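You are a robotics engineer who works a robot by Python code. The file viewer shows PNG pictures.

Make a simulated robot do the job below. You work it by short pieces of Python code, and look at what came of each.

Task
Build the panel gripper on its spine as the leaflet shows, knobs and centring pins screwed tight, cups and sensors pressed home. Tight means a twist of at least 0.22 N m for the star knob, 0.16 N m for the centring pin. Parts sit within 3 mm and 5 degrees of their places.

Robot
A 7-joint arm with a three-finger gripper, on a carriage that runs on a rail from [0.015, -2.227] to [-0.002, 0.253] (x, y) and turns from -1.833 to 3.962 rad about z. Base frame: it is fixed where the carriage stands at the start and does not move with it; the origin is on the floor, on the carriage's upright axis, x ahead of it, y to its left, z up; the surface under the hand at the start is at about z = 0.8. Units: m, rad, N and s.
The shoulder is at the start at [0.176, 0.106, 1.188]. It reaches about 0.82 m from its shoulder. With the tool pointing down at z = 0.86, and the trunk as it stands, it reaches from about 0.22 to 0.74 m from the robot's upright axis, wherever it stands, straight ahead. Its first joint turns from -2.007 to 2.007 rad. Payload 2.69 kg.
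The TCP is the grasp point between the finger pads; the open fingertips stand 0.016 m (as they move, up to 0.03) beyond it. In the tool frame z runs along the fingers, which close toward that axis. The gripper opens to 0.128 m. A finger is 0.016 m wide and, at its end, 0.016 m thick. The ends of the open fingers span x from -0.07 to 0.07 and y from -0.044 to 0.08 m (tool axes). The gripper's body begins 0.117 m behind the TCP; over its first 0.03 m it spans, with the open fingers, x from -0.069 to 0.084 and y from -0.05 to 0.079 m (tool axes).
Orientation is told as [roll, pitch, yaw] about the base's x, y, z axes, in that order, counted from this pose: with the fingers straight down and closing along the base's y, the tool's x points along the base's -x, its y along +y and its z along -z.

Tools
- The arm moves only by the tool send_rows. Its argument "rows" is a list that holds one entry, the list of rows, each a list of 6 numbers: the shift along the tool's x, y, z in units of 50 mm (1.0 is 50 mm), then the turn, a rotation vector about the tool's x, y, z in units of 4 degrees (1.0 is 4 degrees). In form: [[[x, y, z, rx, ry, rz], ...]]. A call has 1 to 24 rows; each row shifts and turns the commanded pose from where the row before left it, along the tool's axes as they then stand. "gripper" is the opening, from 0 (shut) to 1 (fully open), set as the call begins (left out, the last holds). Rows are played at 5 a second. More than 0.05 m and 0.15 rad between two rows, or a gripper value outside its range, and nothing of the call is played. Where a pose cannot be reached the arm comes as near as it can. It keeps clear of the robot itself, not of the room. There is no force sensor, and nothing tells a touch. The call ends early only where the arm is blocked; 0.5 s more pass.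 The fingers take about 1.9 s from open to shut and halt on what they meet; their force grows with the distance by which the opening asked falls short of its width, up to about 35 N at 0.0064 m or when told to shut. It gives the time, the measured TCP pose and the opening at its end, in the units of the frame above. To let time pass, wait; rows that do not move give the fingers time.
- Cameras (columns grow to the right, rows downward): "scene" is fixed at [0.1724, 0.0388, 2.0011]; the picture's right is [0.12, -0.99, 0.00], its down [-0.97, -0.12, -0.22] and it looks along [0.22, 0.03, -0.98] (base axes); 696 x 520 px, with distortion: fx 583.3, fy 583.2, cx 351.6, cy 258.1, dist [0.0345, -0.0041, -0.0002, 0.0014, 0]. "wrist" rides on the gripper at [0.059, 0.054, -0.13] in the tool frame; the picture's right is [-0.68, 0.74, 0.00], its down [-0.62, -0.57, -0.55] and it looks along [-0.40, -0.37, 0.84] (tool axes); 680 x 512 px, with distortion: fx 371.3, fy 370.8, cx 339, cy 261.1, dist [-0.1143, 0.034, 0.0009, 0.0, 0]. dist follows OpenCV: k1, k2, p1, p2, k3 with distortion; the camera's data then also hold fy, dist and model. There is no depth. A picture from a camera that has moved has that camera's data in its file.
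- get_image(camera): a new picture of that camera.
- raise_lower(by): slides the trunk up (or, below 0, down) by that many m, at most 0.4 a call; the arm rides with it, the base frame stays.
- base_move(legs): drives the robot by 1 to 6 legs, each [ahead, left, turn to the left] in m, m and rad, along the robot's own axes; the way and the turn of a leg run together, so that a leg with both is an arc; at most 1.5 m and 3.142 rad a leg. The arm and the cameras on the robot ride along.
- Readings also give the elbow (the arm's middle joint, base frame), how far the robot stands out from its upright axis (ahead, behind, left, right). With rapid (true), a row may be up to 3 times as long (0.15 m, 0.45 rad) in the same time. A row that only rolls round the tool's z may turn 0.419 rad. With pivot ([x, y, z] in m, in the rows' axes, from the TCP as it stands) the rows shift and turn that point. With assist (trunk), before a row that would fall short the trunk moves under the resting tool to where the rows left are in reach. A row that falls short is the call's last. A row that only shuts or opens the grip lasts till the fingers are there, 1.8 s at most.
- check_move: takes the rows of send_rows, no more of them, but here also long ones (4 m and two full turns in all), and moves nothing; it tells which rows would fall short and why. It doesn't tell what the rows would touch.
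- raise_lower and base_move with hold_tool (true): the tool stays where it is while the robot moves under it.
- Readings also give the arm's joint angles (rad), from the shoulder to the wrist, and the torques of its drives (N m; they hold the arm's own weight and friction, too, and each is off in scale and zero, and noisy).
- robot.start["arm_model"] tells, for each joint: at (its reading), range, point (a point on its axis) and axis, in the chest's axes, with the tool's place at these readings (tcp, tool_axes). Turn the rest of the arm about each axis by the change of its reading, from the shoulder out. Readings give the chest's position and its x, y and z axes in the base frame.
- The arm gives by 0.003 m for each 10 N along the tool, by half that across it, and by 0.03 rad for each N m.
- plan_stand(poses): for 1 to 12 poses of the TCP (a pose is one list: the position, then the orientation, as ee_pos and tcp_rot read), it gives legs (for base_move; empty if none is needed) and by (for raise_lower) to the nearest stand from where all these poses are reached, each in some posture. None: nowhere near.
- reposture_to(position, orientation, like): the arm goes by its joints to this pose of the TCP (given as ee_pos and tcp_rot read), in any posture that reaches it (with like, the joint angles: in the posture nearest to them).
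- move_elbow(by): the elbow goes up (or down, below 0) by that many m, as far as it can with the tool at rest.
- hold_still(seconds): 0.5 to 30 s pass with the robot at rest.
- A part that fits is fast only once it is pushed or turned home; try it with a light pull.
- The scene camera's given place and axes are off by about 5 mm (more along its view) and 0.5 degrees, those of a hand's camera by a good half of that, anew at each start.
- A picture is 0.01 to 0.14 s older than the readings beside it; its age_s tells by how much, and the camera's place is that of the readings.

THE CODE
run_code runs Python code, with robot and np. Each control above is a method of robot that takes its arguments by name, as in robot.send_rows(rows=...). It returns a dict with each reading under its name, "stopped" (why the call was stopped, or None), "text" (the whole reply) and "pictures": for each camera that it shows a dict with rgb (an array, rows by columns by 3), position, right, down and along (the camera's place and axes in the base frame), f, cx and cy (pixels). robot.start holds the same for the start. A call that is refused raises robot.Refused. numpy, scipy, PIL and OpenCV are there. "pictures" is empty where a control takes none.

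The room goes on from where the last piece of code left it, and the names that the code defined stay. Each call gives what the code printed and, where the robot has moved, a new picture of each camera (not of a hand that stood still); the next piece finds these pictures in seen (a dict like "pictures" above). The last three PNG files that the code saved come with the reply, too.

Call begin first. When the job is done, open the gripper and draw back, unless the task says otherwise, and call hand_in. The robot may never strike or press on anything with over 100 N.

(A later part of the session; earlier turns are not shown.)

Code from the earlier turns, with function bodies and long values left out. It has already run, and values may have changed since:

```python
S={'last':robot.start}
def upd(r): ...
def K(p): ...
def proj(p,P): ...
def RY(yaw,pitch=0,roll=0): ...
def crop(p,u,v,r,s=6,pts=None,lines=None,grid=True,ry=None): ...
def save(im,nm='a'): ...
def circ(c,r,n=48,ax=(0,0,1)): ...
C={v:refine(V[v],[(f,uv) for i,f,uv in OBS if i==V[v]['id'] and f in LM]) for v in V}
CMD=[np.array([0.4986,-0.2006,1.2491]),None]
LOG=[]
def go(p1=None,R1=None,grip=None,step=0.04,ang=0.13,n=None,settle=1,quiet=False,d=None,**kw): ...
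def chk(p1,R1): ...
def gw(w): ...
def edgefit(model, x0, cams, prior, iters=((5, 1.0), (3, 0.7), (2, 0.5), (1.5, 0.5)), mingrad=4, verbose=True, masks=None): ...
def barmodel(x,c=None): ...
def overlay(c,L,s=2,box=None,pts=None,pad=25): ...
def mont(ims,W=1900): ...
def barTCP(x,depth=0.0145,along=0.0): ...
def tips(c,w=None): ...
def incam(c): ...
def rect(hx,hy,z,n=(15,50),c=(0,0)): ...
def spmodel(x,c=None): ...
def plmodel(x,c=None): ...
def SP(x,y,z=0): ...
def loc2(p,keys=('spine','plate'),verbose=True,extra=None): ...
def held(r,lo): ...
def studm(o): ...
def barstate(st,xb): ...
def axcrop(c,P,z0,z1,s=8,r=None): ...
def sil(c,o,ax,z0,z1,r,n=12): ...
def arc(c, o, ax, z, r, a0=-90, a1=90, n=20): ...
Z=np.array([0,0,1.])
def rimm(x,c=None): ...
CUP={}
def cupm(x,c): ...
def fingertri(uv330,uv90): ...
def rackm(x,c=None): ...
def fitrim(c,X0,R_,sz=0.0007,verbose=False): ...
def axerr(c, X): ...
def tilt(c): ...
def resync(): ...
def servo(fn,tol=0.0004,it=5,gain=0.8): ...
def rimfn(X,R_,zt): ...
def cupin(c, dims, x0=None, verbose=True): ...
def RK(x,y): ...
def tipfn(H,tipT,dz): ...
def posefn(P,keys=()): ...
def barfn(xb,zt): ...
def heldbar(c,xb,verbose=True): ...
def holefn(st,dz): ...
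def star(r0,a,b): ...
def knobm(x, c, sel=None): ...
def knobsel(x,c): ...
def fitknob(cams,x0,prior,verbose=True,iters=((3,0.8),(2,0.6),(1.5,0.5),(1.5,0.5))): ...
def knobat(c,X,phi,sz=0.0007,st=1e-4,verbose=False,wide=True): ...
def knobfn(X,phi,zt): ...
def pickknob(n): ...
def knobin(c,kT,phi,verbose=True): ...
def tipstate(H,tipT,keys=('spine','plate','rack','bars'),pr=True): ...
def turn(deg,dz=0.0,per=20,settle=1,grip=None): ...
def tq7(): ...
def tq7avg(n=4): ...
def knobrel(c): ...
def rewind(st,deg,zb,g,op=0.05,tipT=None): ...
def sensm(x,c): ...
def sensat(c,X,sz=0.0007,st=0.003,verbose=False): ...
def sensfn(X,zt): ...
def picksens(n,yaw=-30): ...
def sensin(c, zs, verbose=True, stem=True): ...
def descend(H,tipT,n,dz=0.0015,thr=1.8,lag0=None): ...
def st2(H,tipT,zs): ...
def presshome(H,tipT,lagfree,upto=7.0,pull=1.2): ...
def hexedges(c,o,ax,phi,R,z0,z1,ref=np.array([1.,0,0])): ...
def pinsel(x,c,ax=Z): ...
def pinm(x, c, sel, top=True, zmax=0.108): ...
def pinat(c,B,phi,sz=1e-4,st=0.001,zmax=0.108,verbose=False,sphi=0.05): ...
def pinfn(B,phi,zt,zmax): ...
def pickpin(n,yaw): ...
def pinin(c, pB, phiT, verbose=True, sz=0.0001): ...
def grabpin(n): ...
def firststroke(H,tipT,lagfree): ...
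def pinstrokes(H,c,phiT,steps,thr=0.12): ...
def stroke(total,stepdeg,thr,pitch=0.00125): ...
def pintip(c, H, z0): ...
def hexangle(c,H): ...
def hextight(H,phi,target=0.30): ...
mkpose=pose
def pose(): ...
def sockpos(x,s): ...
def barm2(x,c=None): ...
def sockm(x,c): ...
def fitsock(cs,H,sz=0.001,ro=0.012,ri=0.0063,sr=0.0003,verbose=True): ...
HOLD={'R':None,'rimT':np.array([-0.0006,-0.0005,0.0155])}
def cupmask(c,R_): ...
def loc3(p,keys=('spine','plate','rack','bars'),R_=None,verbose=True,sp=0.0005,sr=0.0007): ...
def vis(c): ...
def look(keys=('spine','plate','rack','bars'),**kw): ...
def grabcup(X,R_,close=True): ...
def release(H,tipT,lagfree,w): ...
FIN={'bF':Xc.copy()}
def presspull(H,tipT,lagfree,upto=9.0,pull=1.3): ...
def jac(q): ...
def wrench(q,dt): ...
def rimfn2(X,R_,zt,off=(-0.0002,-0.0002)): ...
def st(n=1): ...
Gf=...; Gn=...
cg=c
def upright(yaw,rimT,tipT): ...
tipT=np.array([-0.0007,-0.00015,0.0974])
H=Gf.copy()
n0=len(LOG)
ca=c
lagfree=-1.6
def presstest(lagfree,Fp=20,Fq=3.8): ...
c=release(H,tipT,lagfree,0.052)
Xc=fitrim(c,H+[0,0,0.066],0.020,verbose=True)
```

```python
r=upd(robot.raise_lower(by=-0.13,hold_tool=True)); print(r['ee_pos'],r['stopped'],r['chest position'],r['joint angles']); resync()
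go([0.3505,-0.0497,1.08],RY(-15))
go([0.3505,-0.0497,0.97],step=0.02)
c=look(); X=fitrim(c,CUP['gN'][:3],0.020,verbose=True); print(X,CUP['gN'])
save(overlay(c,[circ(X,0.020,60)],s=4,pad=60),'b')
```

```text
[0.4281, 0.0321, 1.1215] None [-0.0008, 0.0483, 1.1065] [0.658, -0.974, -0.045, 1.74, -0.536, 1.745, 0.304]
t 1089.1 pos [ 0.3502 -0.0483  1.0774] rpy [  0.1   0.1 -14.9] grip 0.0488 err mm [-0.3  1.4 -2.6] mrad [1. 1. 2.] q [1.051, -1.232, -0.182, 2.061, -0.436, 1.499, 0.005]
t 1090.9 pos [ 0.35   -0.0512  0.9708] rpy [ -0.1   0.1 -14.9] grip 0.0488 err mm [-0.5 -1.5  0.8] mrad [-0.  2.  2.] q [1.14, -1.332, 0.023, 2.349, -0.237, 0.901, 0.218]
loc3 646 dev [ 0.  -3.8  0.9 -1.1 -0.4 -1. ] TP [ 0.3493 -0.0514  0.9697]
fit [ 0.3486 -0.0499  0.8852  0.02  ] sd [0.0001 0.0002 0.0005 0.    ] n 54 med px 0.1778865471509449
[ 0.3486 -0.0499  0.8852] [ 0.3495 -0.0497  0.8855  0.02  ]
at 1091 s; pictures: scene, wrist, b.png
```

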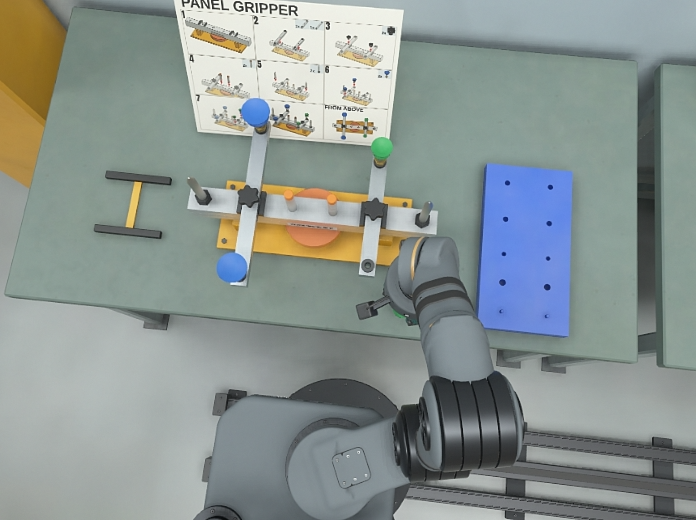

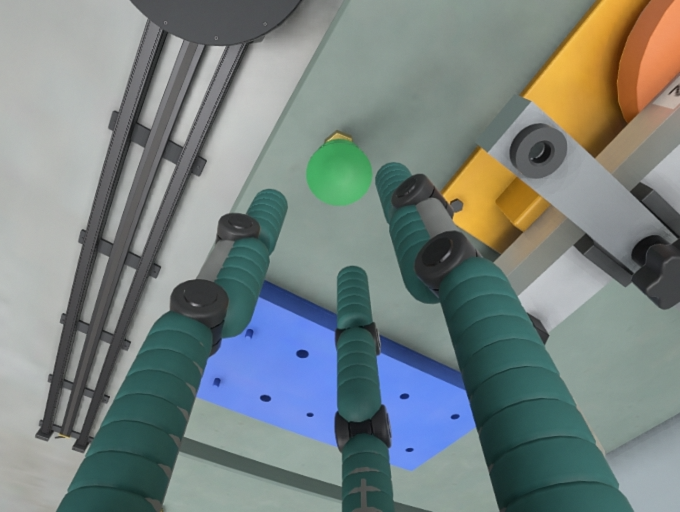

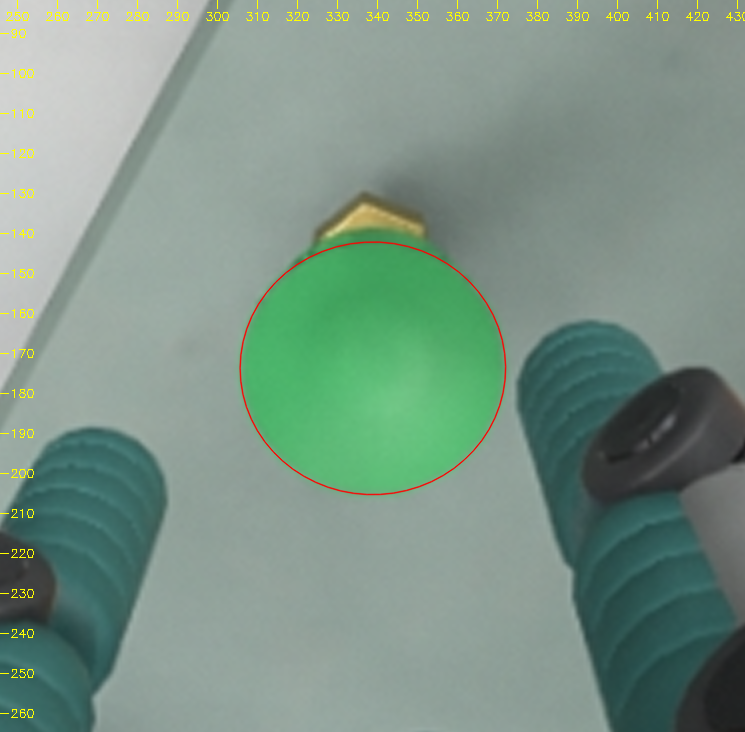

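```python
R_=0.020; off=(0.0004,0.0003)
chk([0.3505,-0.0497,0.90],RY(-15))
go(d=[0,0,X[2]+0.037-CMD[0][2]],step=0.01,quiet=True)
c=servo(rimfn2(X,R_,0.036,off),tol=0.0007,it=4); X=fitrim(c,X,R_)
go(d=[0,0,-0.0205],step=0.005,quiet=True)
c0=servo(rimfn2(X,R_,0.0155,off),tol=0.0004,it=6); X=fitrim(c0,X,R_); rim0=c0['TR'].T@(X-c0['TP']); tip0=c0['TR'].T@(X-0.082*Z-c0['TP']); print('before',X,rim0*1000,tip0*1000)
r=go(grip=0,settle=2); cg=look(); Xc=fitrim(cg,X,R_,sz=0.0001); rimT=cg['TR'].T@(Xc-cg['TP']); print('after',Xc,rimT*1000)
HOLD['R']=0.020; HOLD['rimT']=rimT.copy()
print('tip from pre-grip place',(cg['TR'].T@(X-0.082*Z-cg['TP'])*1000).round(2))
r=go(d=[0,0,0.012],step=0.002); held(r,0.033); c1=look()
save(mont([overlay(c0,[circ(X,0.020,60)],s=5,box=[280,150,400,280]),overlay(cg,[circ(Xc,0.020,60)],s=5,box=[280,150,400,280]),overlay(c1,[circ(rimT,0.020,60)@c1['TR'].T+c1['TP']],s=5,box=[280,150,400,280])],2000),'a')
```

```text
every row is in reach
   servo [ 0.14  1.29 -0.18] tilt mrad [ 0.5 -1.8]
   servo [-0.35  0.22 -0.67] tilt mrad [ 1.6 -0.8]
   servo [-0.5  -0.84  0.34] tilt mrad [ 1.6 -2.4]
   servo [-0.36 -1.13 -0.17] tilt mrad [ 2.2 -2.2]
   servo [-0.54  0.1  -0.27] tilt mrad [ 2.2 -1.8]
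   servo [0.2  0.91 0.37] tilt mrad [ 1.8 -1.9]
   servo [ 0.42  0.56 -0.09] tilt mrad [ 2.2 -1.8]
   servo [ 0.42 -0.41 -0.02] tilt mrad [ 2.1 -1.9]
before [ 0.3489 -0.0499  0.8845] [-0.1133  0.0075 15.5231] [ 0.0967  0.1122 97.5227]
t 1098.0 pos [ 0.3487 -0.0487  0.9004] rpy [  0.1   0.1 -14.9] grip 0.0375 err mm [-1.3  0.3 -1.3] mrad [1. 2. 2.] q [1.314, -1.531, 0.293, 2.367, -0.143, 0.559, 0.335]
loc3 655 dev [-2.3 -5.4 -0.1 -0.6 -0.3 -1.3] TP [ 0.3488 -0.0496  0.8999]
after [ 0.3495 -0.0492  0.8845] [-0.4737  0.5888 15.3761]
tip from pre-grip place [ 0.17 -0.23 97.36]
t 1099.5 pos [ 0.3492 -0.0482  0.914 ] rpy [ -0.1   0.1 -14.9] grip 0.0375 err mm [-0.8  0.8  0.3] mrad [-0.  2.  2.] q [1.304, -1.52, 0.251, 2.356, -0.161, 0.62, 0.319]
loc3 656 dev [-0.  -5.6  0.2 -0.5 -1.3 -1.5] TP [ 0.3491 -0.0497  0.9122]
at 1100 s; pictures: scene, wrist, a.png
```

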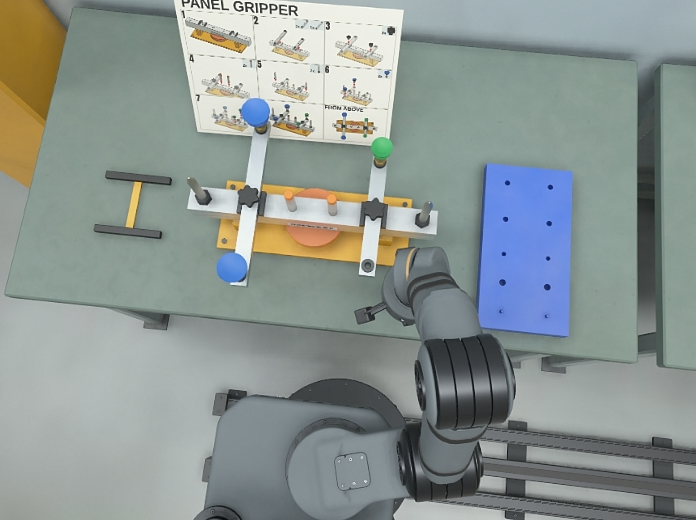

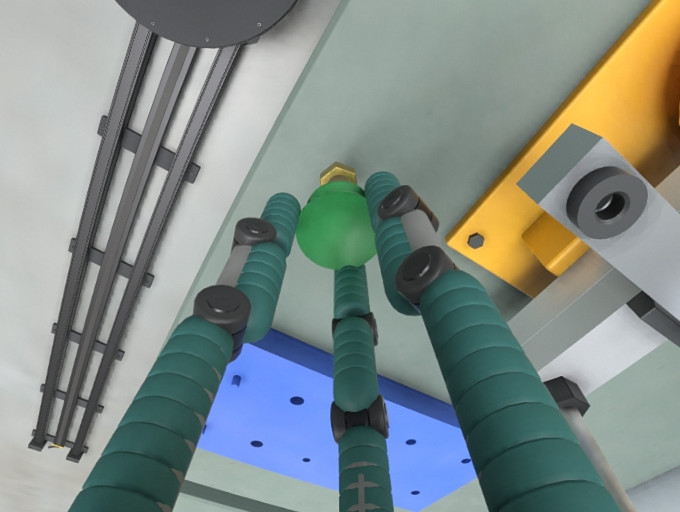

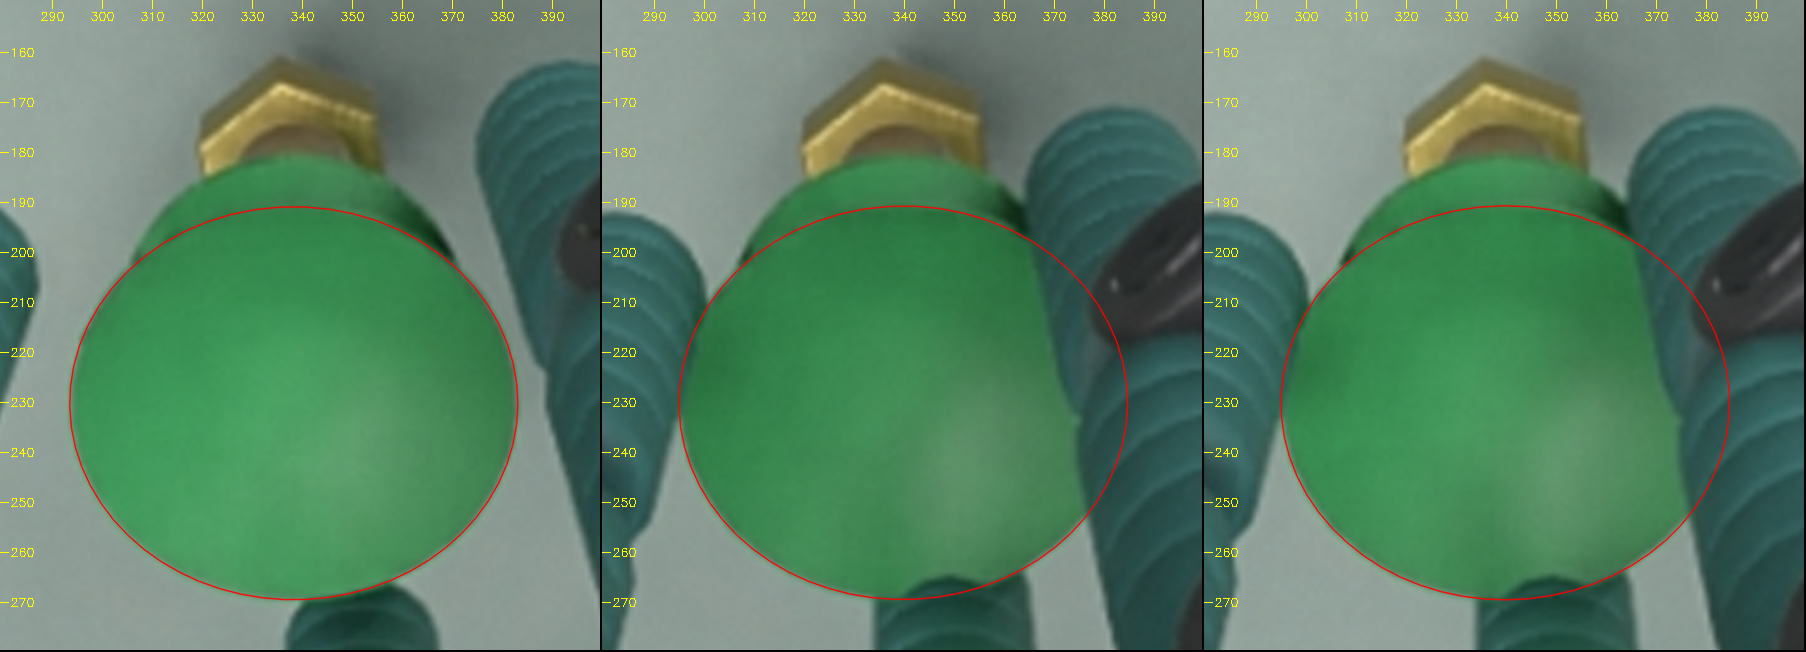

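```python
tipT=np.array([0.00005,0.00005,0.0975]); Rg=upright(-30,rimT,tipT); H=Gn.copy()
r=go(d=[0,0,0.155],step=0.015); held(r,0.033)
r=go(np.r_[(H-Rg@tipT)[:2]+[0.001,0],CMD[0][2]],Rg,step=0.015,ang=0.07); held(r,0.033)
r=go(H-Rg@tipT+[0.0015,0,0.012],step=0.01); held(r,0.033); c2=look()
c=servo(tipfn(H,tipT,0.004),tol=0.0004,it=6); print('cup axis',c['TR']@(tipT-rimT)*1000)
n0=len(LOG); ca=c
e,lag,c,lag0=descend(H,tipT,15,thr=2.0)
save(mont([overlay(k,[circ(H,0.0124,40)],s=4,box=[270,130,410,290]) for k in (ca,c)]),'a')
```

```text
t 1102.1 pos [ 0.3488 -0.049   1.069 ] rpy [  0.1   0.1 -14.9] grip 0.0375 err mm [-1.2 -0.   0.3] mrad [1. 1. 2.] q [1.19, -1.4, -0.103, 2.025, -0.417, 1.449, 0.054]
t 1104.2 pos [0.414  0.0248 1.0687] rpy [  0.8  -0.3 -29.7] grip 0.0375 err mm [-0.5 -1.2 -0. ] mrad [ 7. -3.  6.] q [0.974, -1.356, 0.054, 1.848, -0.415, 1.452, 0.482]
t 1105.2 pos [0.4141 0.0254 1.0394] rpy [  0.6  -0.3 -29.7] grip 0.0375 err mm [-0.9 -0.6 -0.2] mrad [ 5. -1.  6.] q [0.995, -1.377, 0.093, 1.934, -0.36, 1.299, 0.538]
loc3 657 dev [ 0.1 -0.6 -0.2 -0.4 -0.4 -0.7] TP [0.4141 0.0252 1.0389]
   servo [-0.89  0.32 -7.22] tilt mrad [11.2  7.5]
   servo [-0.03 -0.61 -2.44] tilt mrad [13.1  6.9]
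   servo [-0.28  0.71 -0.13] tilt mrad [12.9  7.5]
   servo [-0.15  0.59 -0.14] tilt mrad [12.9  7.2]
   servo [-0.16 -0.59  0.01] tilt mrad [13.1  7.2]
   servo [-0.04 -0.45 -0.01] tilt mrad [12.7  7.3]
cup axis [  0.3222   0.3939 -82.1258]
   tip-hole [0.  0.5 4.1] TP-CMD [-0.7 -0.3 -0. ] yaw -29.6 tq [-8.02, -5.68, -0.07, -0.32, -0.04] w 0.0375
   tip-hole [0.1 0.5 1.8] TP-CMD [-0.5 -0.3 -0.8] yaw -29.6 tq [-8.24, -5.37, 0.0, -0.39, 0.0] w 0.0375
   tip-hole [-0.1  0.4  0.4] TP-CMD [-0.8 -0.3 -0.7] yaw -29.6 tq [-8.14, -5.44, -0.01, -0.39, -0.02] w 0.0375
   tip-hole [-0.3  0.5 -0.7] TP-CMD [-1.  -0.3 -0.2] yaw -29.6 tq [-8.1, -5.45, 0.0, -0.37, -0.01] w 0.0375
   tip-hole [-0.1  0.5 -2.1] TP-CMD [-0.8 -0.3 -0.2] yaw -29.6 tq [-8.21, -5.31, -0.11, -0.42, -0.02] w 0.0375
   tip-hole [-0.1  0.7 -4. ] TP-CMD [-0.8 -0.2 -0.5] yaw -29.6 tq [-8.0, -5.57, -0.1, -0.41, 0.02] w 0.0375
   tip-hole [-0.2  0.7 -5.8] TP-CMD [-0.8 -0.1 -0.8] yaw -29.6 tq [-8.3, -5.37, 0.02, -0.38, 0.0] w 0.0375
   tip-hole [-0.2  0.7 -6. ] TP-CMD [-0.9 -0.1  0.4] yaw -29.6 tq [-7.92, -5.3, -0.03, -0.41, -0.02] w 0.0375
   tip-hole [-0.5  0.7 -8.1] TP-CMD [-1.3 -0.1 -0.1] yaw -29.7 tq [-8.01, -5.15, 0.03, -0.18, 0.01] w 0.0375
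   tip-hole [-0.5  0.6 -9.3] TP-CMD [-0.9  0.2  0.1] yaw -29.6 tq [-7.5, -4.83, -0.49, 0.05, -0.08] w 0.0375
   tip-hole [ -0.5   0.5 -11.6] TP-CMD [-0.8  0.  -0.7] yaw -29.7 tq [-8.53, -5.54, -0.16, -0.35, -0.09] w 0.0375
   tip-hole [ -0.4   0.6 -11.6] TP-CMD [-0.7 -0.   0.8] yaw -29.7 tq [-8.08, -5.37, -0.16, -0.38, -0.01] w 0.0375
   tip-hole [ -0.3   0.6 -14.2] TP-CMD [-0.5  0.1 -0.3] yaw -29.7 tq [-8.7, -5.49, -0.2, -0.46, 0.01] w 0.0375
   tip-hole [ -0.4   0.7 -14. ] TP-CMD [-0.6  0.1  1.4] yaw -29.7 tq [-7.05, -4.92, -0.07, -0.07, -0.07] w 0.0375
   tip-hole [ -0.3   0.7 -14. ] TP-CMD [-0.6  0.1  2.9] yaw -29.7 tq [-5.34, -3.5, 0.02, -0.46, 0.0] w 0.0375
at 1115 s; pictures: scene, wrist, a.png
```

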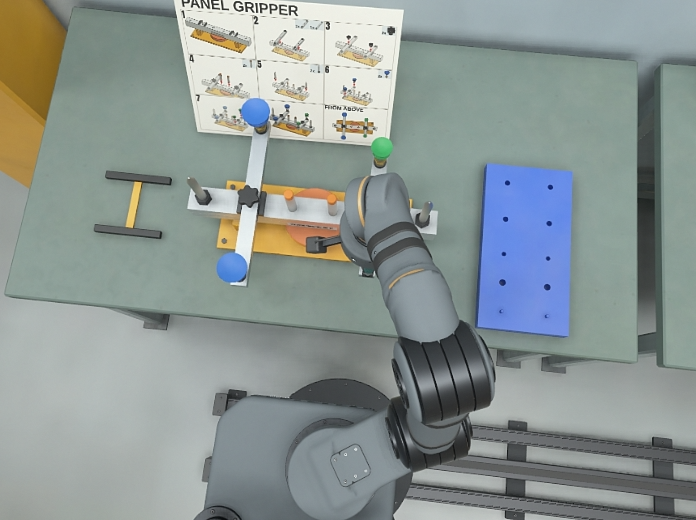

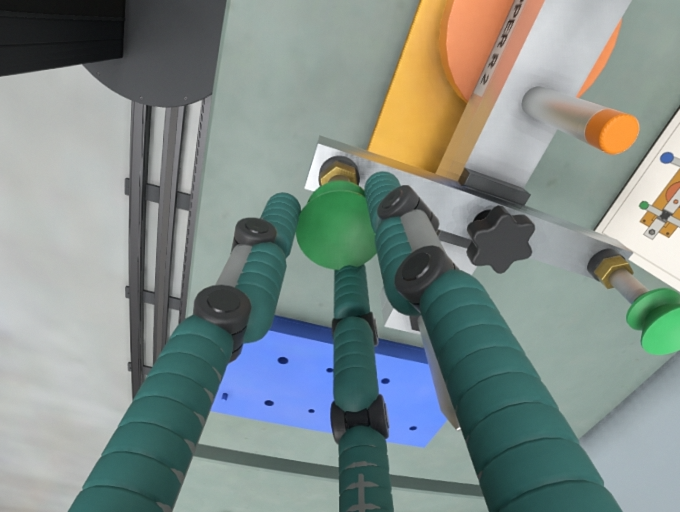

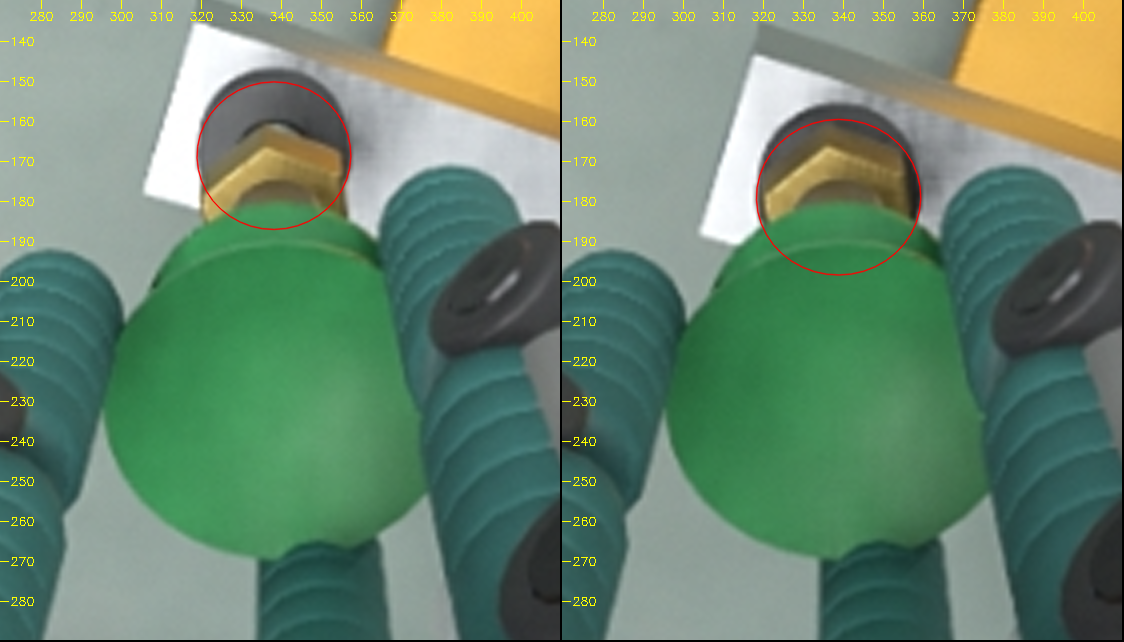

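```python
t0=np.mean([r['joint torques'] for p,R_,r in LOG[n0:n0+7]],0); lagfree=-0.4
e,lag,w,c=st(2)
for i in range(5):
    go(d=[0,0,-0.0015],step=0.001,quiet=True); e,lag,w,c=st()
    if w[2]<-22 or lag[2]-lagfree>9: break
save(mont([overlay(k,[circ(H,0.0124,40)],s=4,box=[270,130,410,290]) for k in (ca,c)]),'a')
```

```text
tip-hole [ -0.33   0.72 -14.  ] lag [-0.6  0.1  2.9] F [ 0.9  1.  -8.1] M [-0.2   0.23  0.01]
  tip-hole [ -0.29   0.71 -14.14] lag [-0.7  0.1  4.3] F [-0.2  0.4 -9.7] M [0.02 0.59 0.08]
  tip-hole [ -0.28   0.73 -14.06] lag [-0.6  0.1  5.9] F [ -0.3   1.5 -12.9] M [-0.22 -0.18 -0.04]
  tip-hole [ -0.04   0.74 -14.11] lag [-0.7  0.1  7.3] F [ -0.9   1.5 -17. ] M [-0.34  0.31 -0.02]
  tip-hole [  0.09   0.72 -14.24] lag [-0.8  0.1  8.7] F [ -0.6   1.3 -20. ] M [-0.06  0.25 -0.03]
at 1119 s; pictures: scene, wrist, a.png
```

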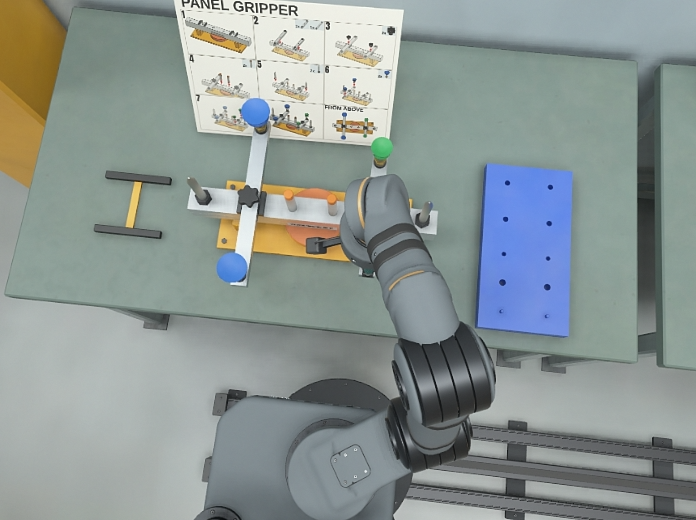

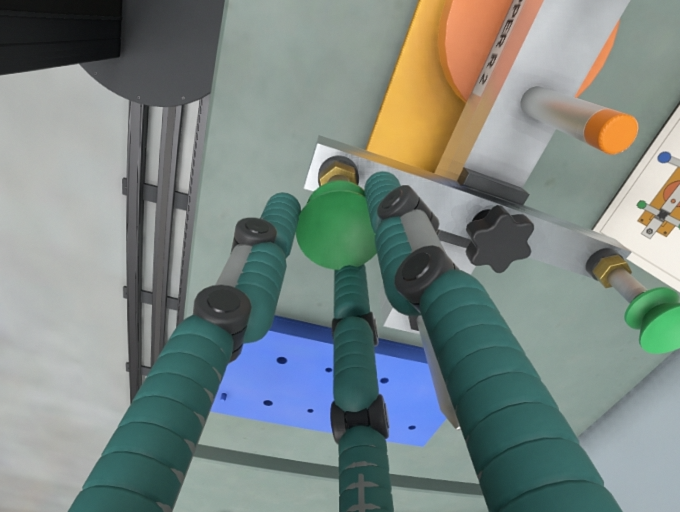

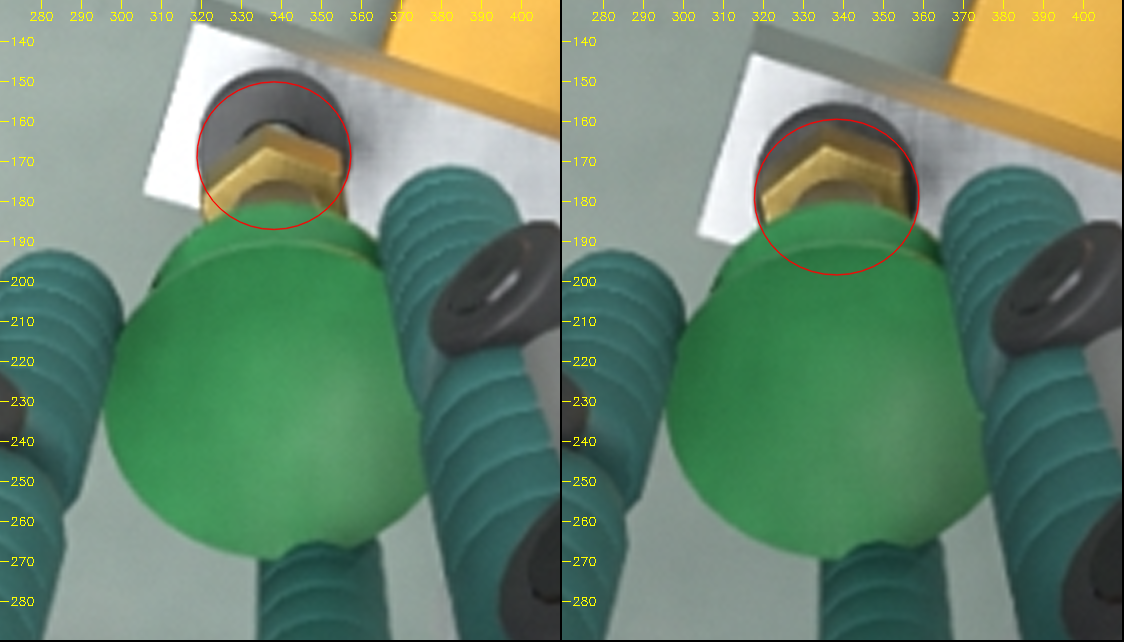

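```python
print(S['last']['ee_pos'])
go(d=[0,0,(lag[2]-lagfree-0.5)/1000],step=0.002,quiet=True); e,lag,w,cb=st(2)
go(grip=gw(0.052),settle=4); HOLD['R']=None; c=look()
Xc=fitrim(c,H+[0,0,0.067],0.020,sz=0.002,verbose=True); print('rim-socket',(Xc-H)*1000,'tool',c['TR'].T@(Xc-c['TP'])*1000,rimT*1000)
save(mont([overlay(k,[circ(H,0.0124,40)],s=6,box=[280,140,400,280]) for k in (cb,c)]),'a')
go(d=[0,0,0.03],step=0.006); go(CMD[0]+[0,0,0.05],RY(-30),step=0.015)
go([0.414,-0.12,1.09],grip=gw(0.11)); 
go([0.414,-0.12,1.02],RY(-30+180-30),ang=0.13) if False else None
C['V1']=look()
```

```text
[0.4137, 0.0272, 1.0136]
  tip-hole [  0.07   0.77 -14.12] lag [-0.6  0.   0.2] F [ 1.3 -2.5  1.3] M [-0.    0.58  0.01]
t 1122.1 pos [0.4129 0.0265 1.0138] rpy [  0.7  -0.4 -29.6] grip 0.0524 err mm [-0.9  0.2  0.5] mrad [ 5. -4.  8.] q [1.005, -1.393, 0.126, 2.004, -0.318, 1.171, 0.583]
loc3 685 dev [-0.3 -0.6 -0.  -0.6 -0.8  0.3] TP [0.4129 0.0256 1.0135]
fit [0.4142 0.0264 0.9974 0.02  ] sd [0.0001 0.0002 0.0003 0.    ] n 54 med px 0.10480224997900145
rim-socket [-0.1158  0.1227 67.2272] tool [-0.5988  1.118  16.1322] [-0.4737  0.5888 15.3761]
t 1123.5 pos [0.4135 0.0273 1.0428] rpy [  0.7  -0.4 -29.6] grip 0.0524 err mm [-0.3  1.  -0.5] mrad [ 5. -4.  8.] q [0.977, -1.361, 0.075, 1.936, -0.367, 1.318, 0.532]
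t 1124.7 pos [0.4125 0.025  1.0939] rpy [  0.1  -0.3 -29.5] grip 0.0524 err mm [-1.3 -1.3  0.6] mrad [-1. -6.  9.] q [0.918, -1.3, 0.021, 1.784, -0.475, 1.59, 0.428]
t 1126.1 pos [ 0.4132 -0.1209  1.0877] rpy [  0.1  -0.3 -29.8] grip 0.11 err mm [-0.8 -0.9 -2.3] mrad [-2. -6.  4.] q [1.225, -1.154, 0.106, 1.7, -0.469, 1.585, -0.023]
loc3 686 dev [ 1.  -0.2  0.8  0.3 -0.4 -0.2] TP [ 0.4142 -0.1211  1.0877]
at 1126 s; pictures: scene, wrist, a.png
```

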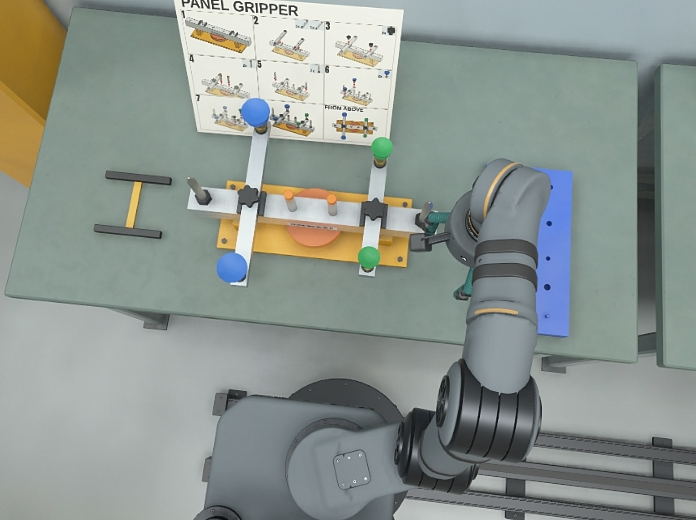

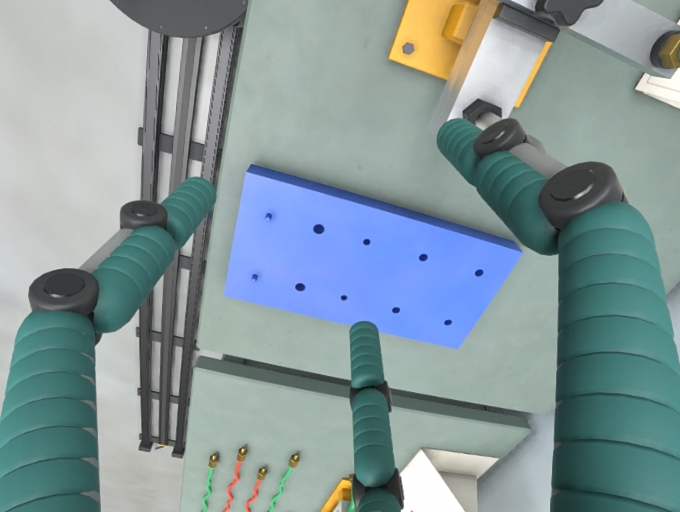

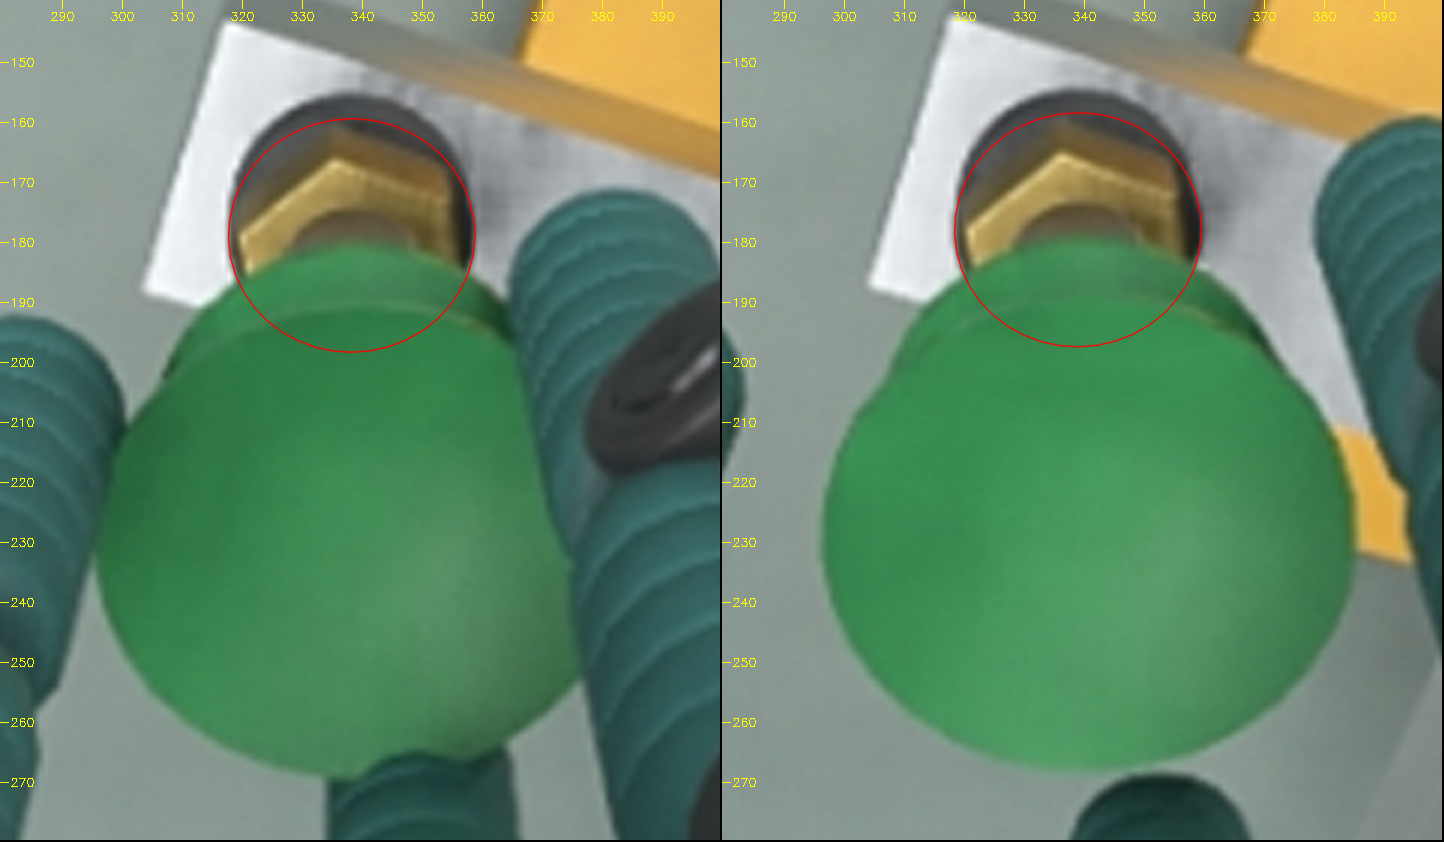

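```python
go([0.40,0.14,1.09],grip=gw(0.07))
go([0.40,0.145,1.03],RY(-50),step=0.02); C['V2']=look()
go([0.40,0.145,0.98],RY(-20),step=0.02); C['V3']=look()
go([0.40,0.145,0.98],RY(-75),step=0.02); C['V4']=look()
ims=[]
for k in('V2','V3','V4'):
    c=C[k]
    for H_ in(Gn,Gf):
        u,v=proj(c,H_+[0,0,0.03]).ravel()[:2]
        ims.append(crop(c,u,v,75,4,lines=[proj(c,circ(H_,0.0124,40)),proj(c,circ(H_+[0,0,0.066],0.020,40))]))
save(mont(ims,1850),'a')
```

```text
t 1128.2 pos [0.3989 0.14   1.0919] rpy [  0.   -0.2 -29.8] grip 0.0698 err mm [-1.1  0.   1.9] mrad [-2. -3.  4.] q [0.707, -1.435, 0.08, 1.724, -0.476, 1.595, 0.773]
t 1129.6 pos [0.4008 0.1449 1.0311] rpy [  0.1  -0.2 -49.8] grip 0.0698 err mm [ 0.8 -0.1  1.1] mrad [-2. -3.  4.] q [0.737, -1.475, 0.141, 1.878, -0.372, 1.319, 1.237]
loc3 687 dev [-0.3 -1.9  0.4 -1.2 -0.4 -1.1] TP [0.3995 0.1443 1.03  ]
t 1131.1 pos [0.3971 0.1442 0.9797] rpy [ -0.1   0.  -19.9] grip 0.0698 err mm [-2.9 -0.8 -0.3] mrad [-2.  1.  1.] q [0.763, -1.503, 0.223, 2.0, -0.29, 1.075, 0.798]
loc3 688 dev [-0.3 -2.3  0.1 -0.2 -0.4 -0.9] TP [0.3975 0.1443 0.9788]
t 1133.0 pos [0.3983 0.145  0.9796] rpy [ -0.2   0.1 -74.9] grip 0.0698 err mm [-1.7 -0.  -0.4] mrad [-0.  4.  2.] q [0.757, -1.492, 0.223, 2.0, -0.284, 1.075, 1.749]
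loc3 689 dev [-0.1 -2.8  0.2 -0.2 -1.  -0.8] TP [0.3985 0.1442 0.9788]
at 1133 s; pictures: scene, wrist, a.png
```

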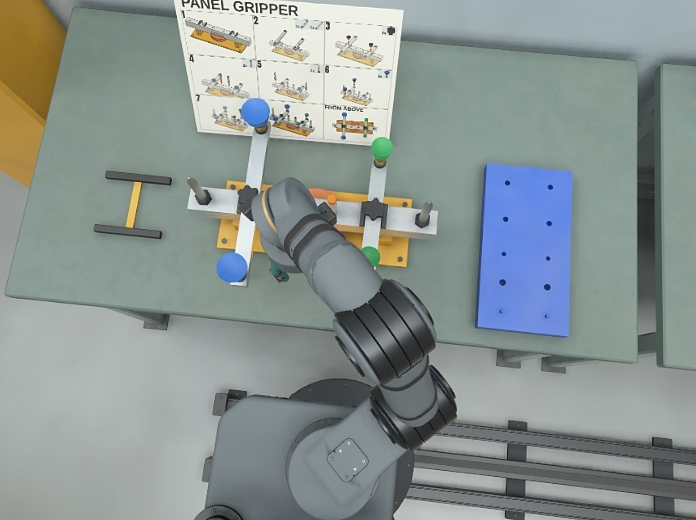

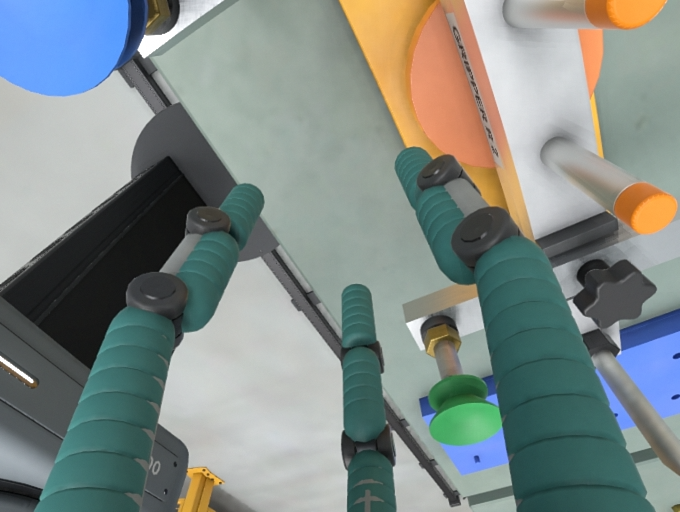

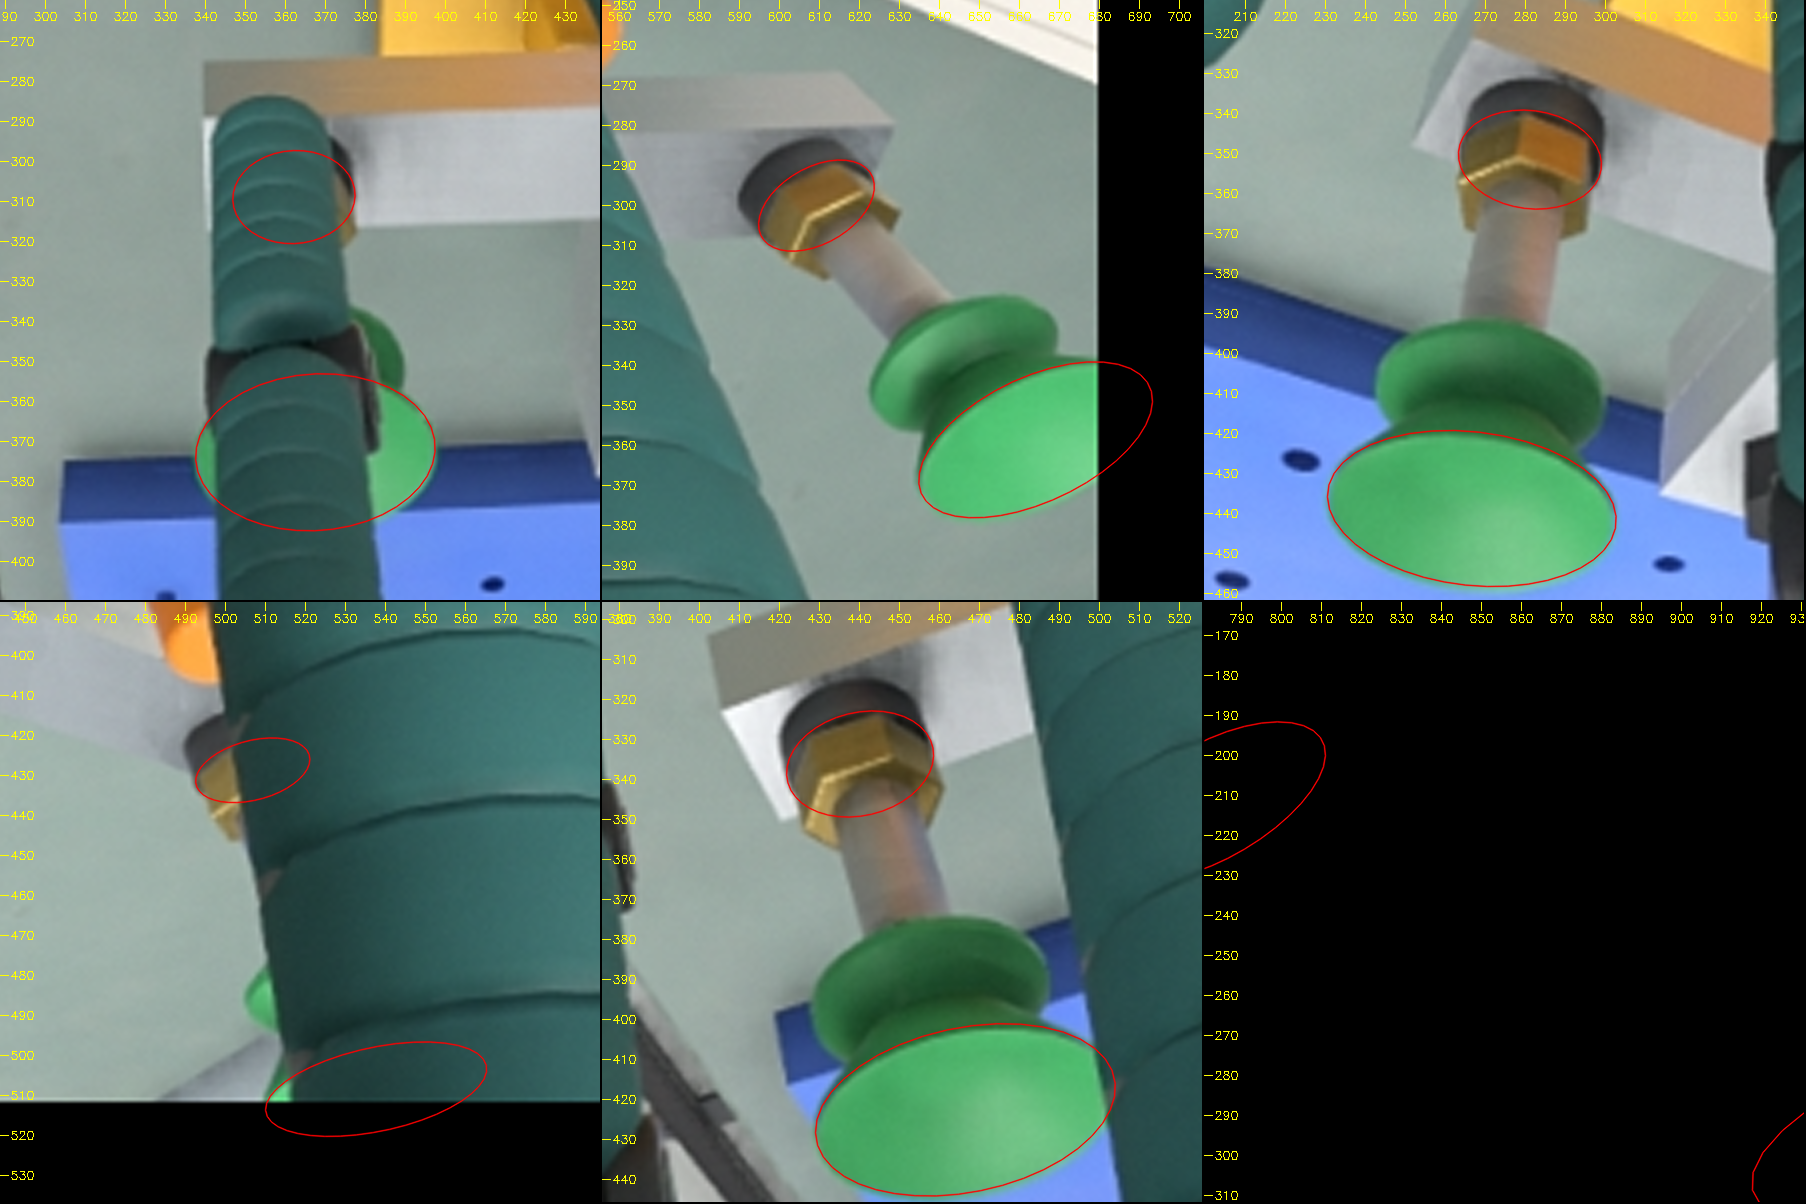

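```python
for k in('V3','V4'):
    x=edgefit(rimm,np.r_[Gn+[0,0,0.066],0.020],[C[k]],[1e-5,1e-5,0.003,1e-5],iters=((3,0.7),(2,0.5),(1.5,0.5)),verbose=False); print(k,(x[:3]-Gn)*1000)
go([0.40,0.145,1.09],RY(-30),step=0.025,grip=gw(0.05))
go([Gn[0]+0.001,Gn[1],1.09])
H=Gn.copy(); X=H+[0,0,0.0665]; R_=0.02
go(d=[0,0,X[2]+0.037-CMD[0][2]],step=0.01,quiet=True)
c=servo(rimfn2(X,R_,0.036,(0,0.0003)),tol=0.0007,it=4)
go(d=[0,0,-0.0205],step=0.005,quiet=True); Tf=[]
c=servo(rimfn2(X,R_,0.0155,(0,0.0003)),tol=0.0004,it=6); X=fitrim(c,X,R_); print('rim-socket',(X-H)*1000)
t0=np.mean(Tf+[robot.hold_still(seconds=0.5)['joint torques'] for i in range(3)],0); lagfree=(c['TP']-CMD[0])[2]*1000; print(t0,lagfree)
go(grip=0,settle=2); HOLD['R']=R_
c=look(); Xc=fitrim(c,X,R_,sz=0.0001); rimT=c['TR'].T@(Xc-c['TP']); tipT=c['TR'].T@(Xc-0.082*Z-c['TP']); print(rimT*1000,tipT*1000)
c=presstest(lagfree,Fp=22)
```

```text
V3 [-0.0006 -0.0003 66.6531]
V4 [-0.0007  0.     66.7085]
t 1134.9 pos [0.399  0.1451 1.0907] rpy [  0.2   0.1 -29.8] grip 0.0501 err mm [-1.   0.1  0.7] mrad [4. 0. 4.] q [0.635, -1.361, 0.051, 1.733, -0.482, 1.621, 0.761]
t 1136.1 pos [0.4122 0.027  1.09  ] rpy [  0.2   0.1 -29.9] grip 0.0501 err mm [-3.1  0.7  0. ] mrad [4. 0. 2.] q [0.855, -1.22, -0.007, 1.806, -0.471, 1.6, 0.41]
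   servo [-0.35  0.63  0.28] tilt mrad [-1.4  1.5]
   servo [ 0.03 -0.26 -0.27] tilt mrad [0.2 2.1]
   servo [ 0.56 -0.35  0.26] tilt mrad [0.4 1.7]
   servo [ 0.54 -0.34  0.11] tilt mrad [0.2 2.1]
   servo [-0.63  0.56  0.12] tilt mrad [-0.3  1.8]
   servo [-0.02 -0.   -0.55] tilt mrad [0.4 1.6]
rim-socket [-0.1046  0.1999 67.2568]
[ 0.1743 -0.7629 -7.4829 -5.5157 -0.0486 -0.2943 -0.0314] -0.3061809622750822
t 1144.0 pos [0.4143 0.0269 1.0132] rpy [  0.1   0.2 -29.8] grip 0.0376 err mm [-1.1  0.2 -0.6] mrad [2. 2. 4.] q [0.892, -1.264, 0.079, 2.04, -0.328, 1.204, 0.56]
loc3 696 dev [ 0.  -0.4 -0.  -0.6  0.   0.1] TP [0.4137 0.0264 1.0135]
[-0.6701  0.3923 16.1138] [-0.8252  0.3227 98.1136]
  tip-hole [  0.02   0.17 -14.66] lag [-1.8 -0.3 -0.2] F [ 1.1 -0.4 -0.1] M [-0.04  0.1  -0.06]
  tip-hole [  0.02   0.17 -14.68] lag [-1.9 -0.2  1.8] F [-0.3  0.  -2.6] M [ 0.   -0.29 -0.08]
  tip-hole [  0.     0.18 -14.63] lag [-1.9 -0.2  3.9] F [  2.2   0.9 -11.4] M [-0.06 -0.05 -0.11]
  tip-hole [  0.02   0.18 -14.74] lag [-1.9 -0.2  5.8] F [  2.2   0.8 -13.1] M [ 0.01 -0.03 -0.03]
  tip-hole [ -0.     0.22 -14.66] lag [-2.1 -0.2  7.8] F [  0.2   0.8 -23.5] M [ 0.27 -0.39 -0.06]
  tip-hole [  0.14   0.28 -14.65] lag [-1.8 -0.3  0.4] F [ 3.1  0.  -0.1] M [ 0.01  0.18 -0.05]
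  tip-hole [  0.14   0.28 -14.66] lag [-1.9 -0.2 -0.2] F [ 0.7 -0.   7.1] M [-0.13 -0.09 -0.04]
seat -14.664832854787925 under pull -14.66319577944175 F 7.149754306424259
at 1151 s; pictures: scene, wrist
```

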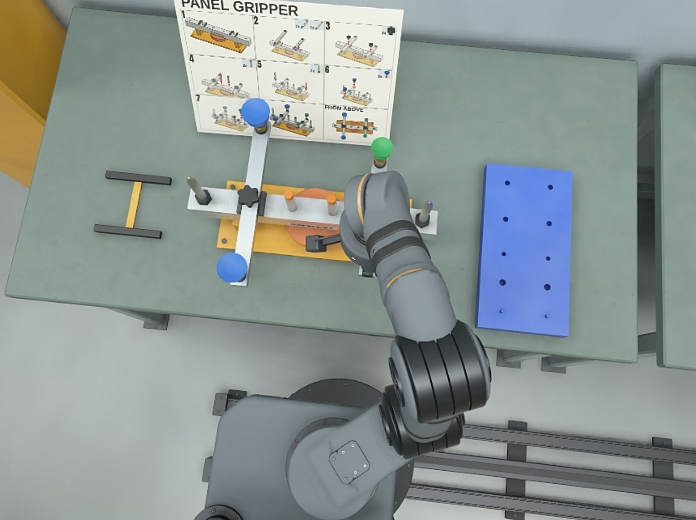

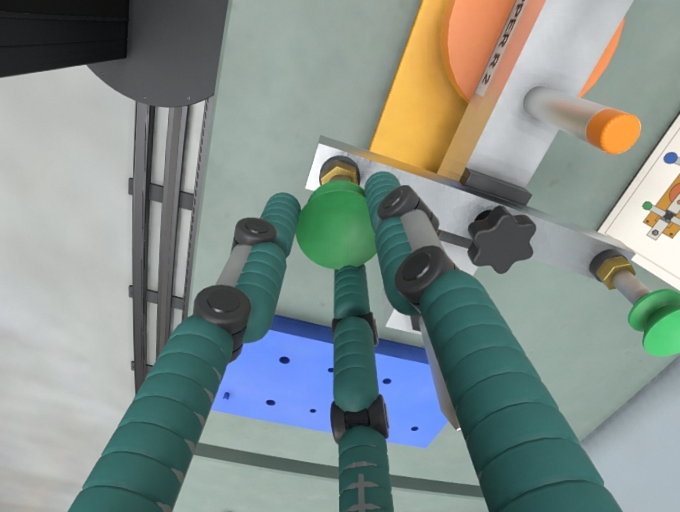

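```python
st(4)
for i in range(4):
    go(d=[0,0,0.0005],step=0.0005,quiet=True); e,lag,w,c=st(4); print('     ',S['last']['ee_pos'],S['last']['joint torques'])
    if e[2]>-14.0 or (w[2]>4.5 and lag[2]-lagfree<-1.2): break
```

```text
tip-hole [  0.2    0.2  -14.83] lag [-1.8 -0.3 -0.4] F [ 1.3 -0.1  7. ] M [-0.07  0.04 -0.04]
  tip-hole [  0.12   0.26 -14.69] lag [-1.8 -0.3 -0.7] F [3.5 0.1 6.2] M [ 0.01  0.03 -0.05]
      [0.4144, 0.0269, 1.0131] [-0.23, 0.0, -9.41, -7.89, -0.25, -1.26, 0.07]
  tip-hole [  0.1    0.27 -14.66] lag [-1.9 -0.2 -1.2] F [1.4 2.2 9.1] M [-0.14 -0.03 -0.04]
      [0.4143, 0.0269, 1.0131] [-0.36, -1.35, -10.13, -8.05, 0.08, -0.66, 0.05]
  tip-hole [  0.06   0.32 -14.56] lag [-1.8 -0.2 -1.6] F [2.5 0.6 8.9] M [-0.01 -0.27 -0.06]
      [0.4144, 0.027, 1.0131] [-0.23, -0.54, -10.61, -8.7, -0.18, -1.04, 0.01]
at 1158 s; pictures: scene, wrist
```

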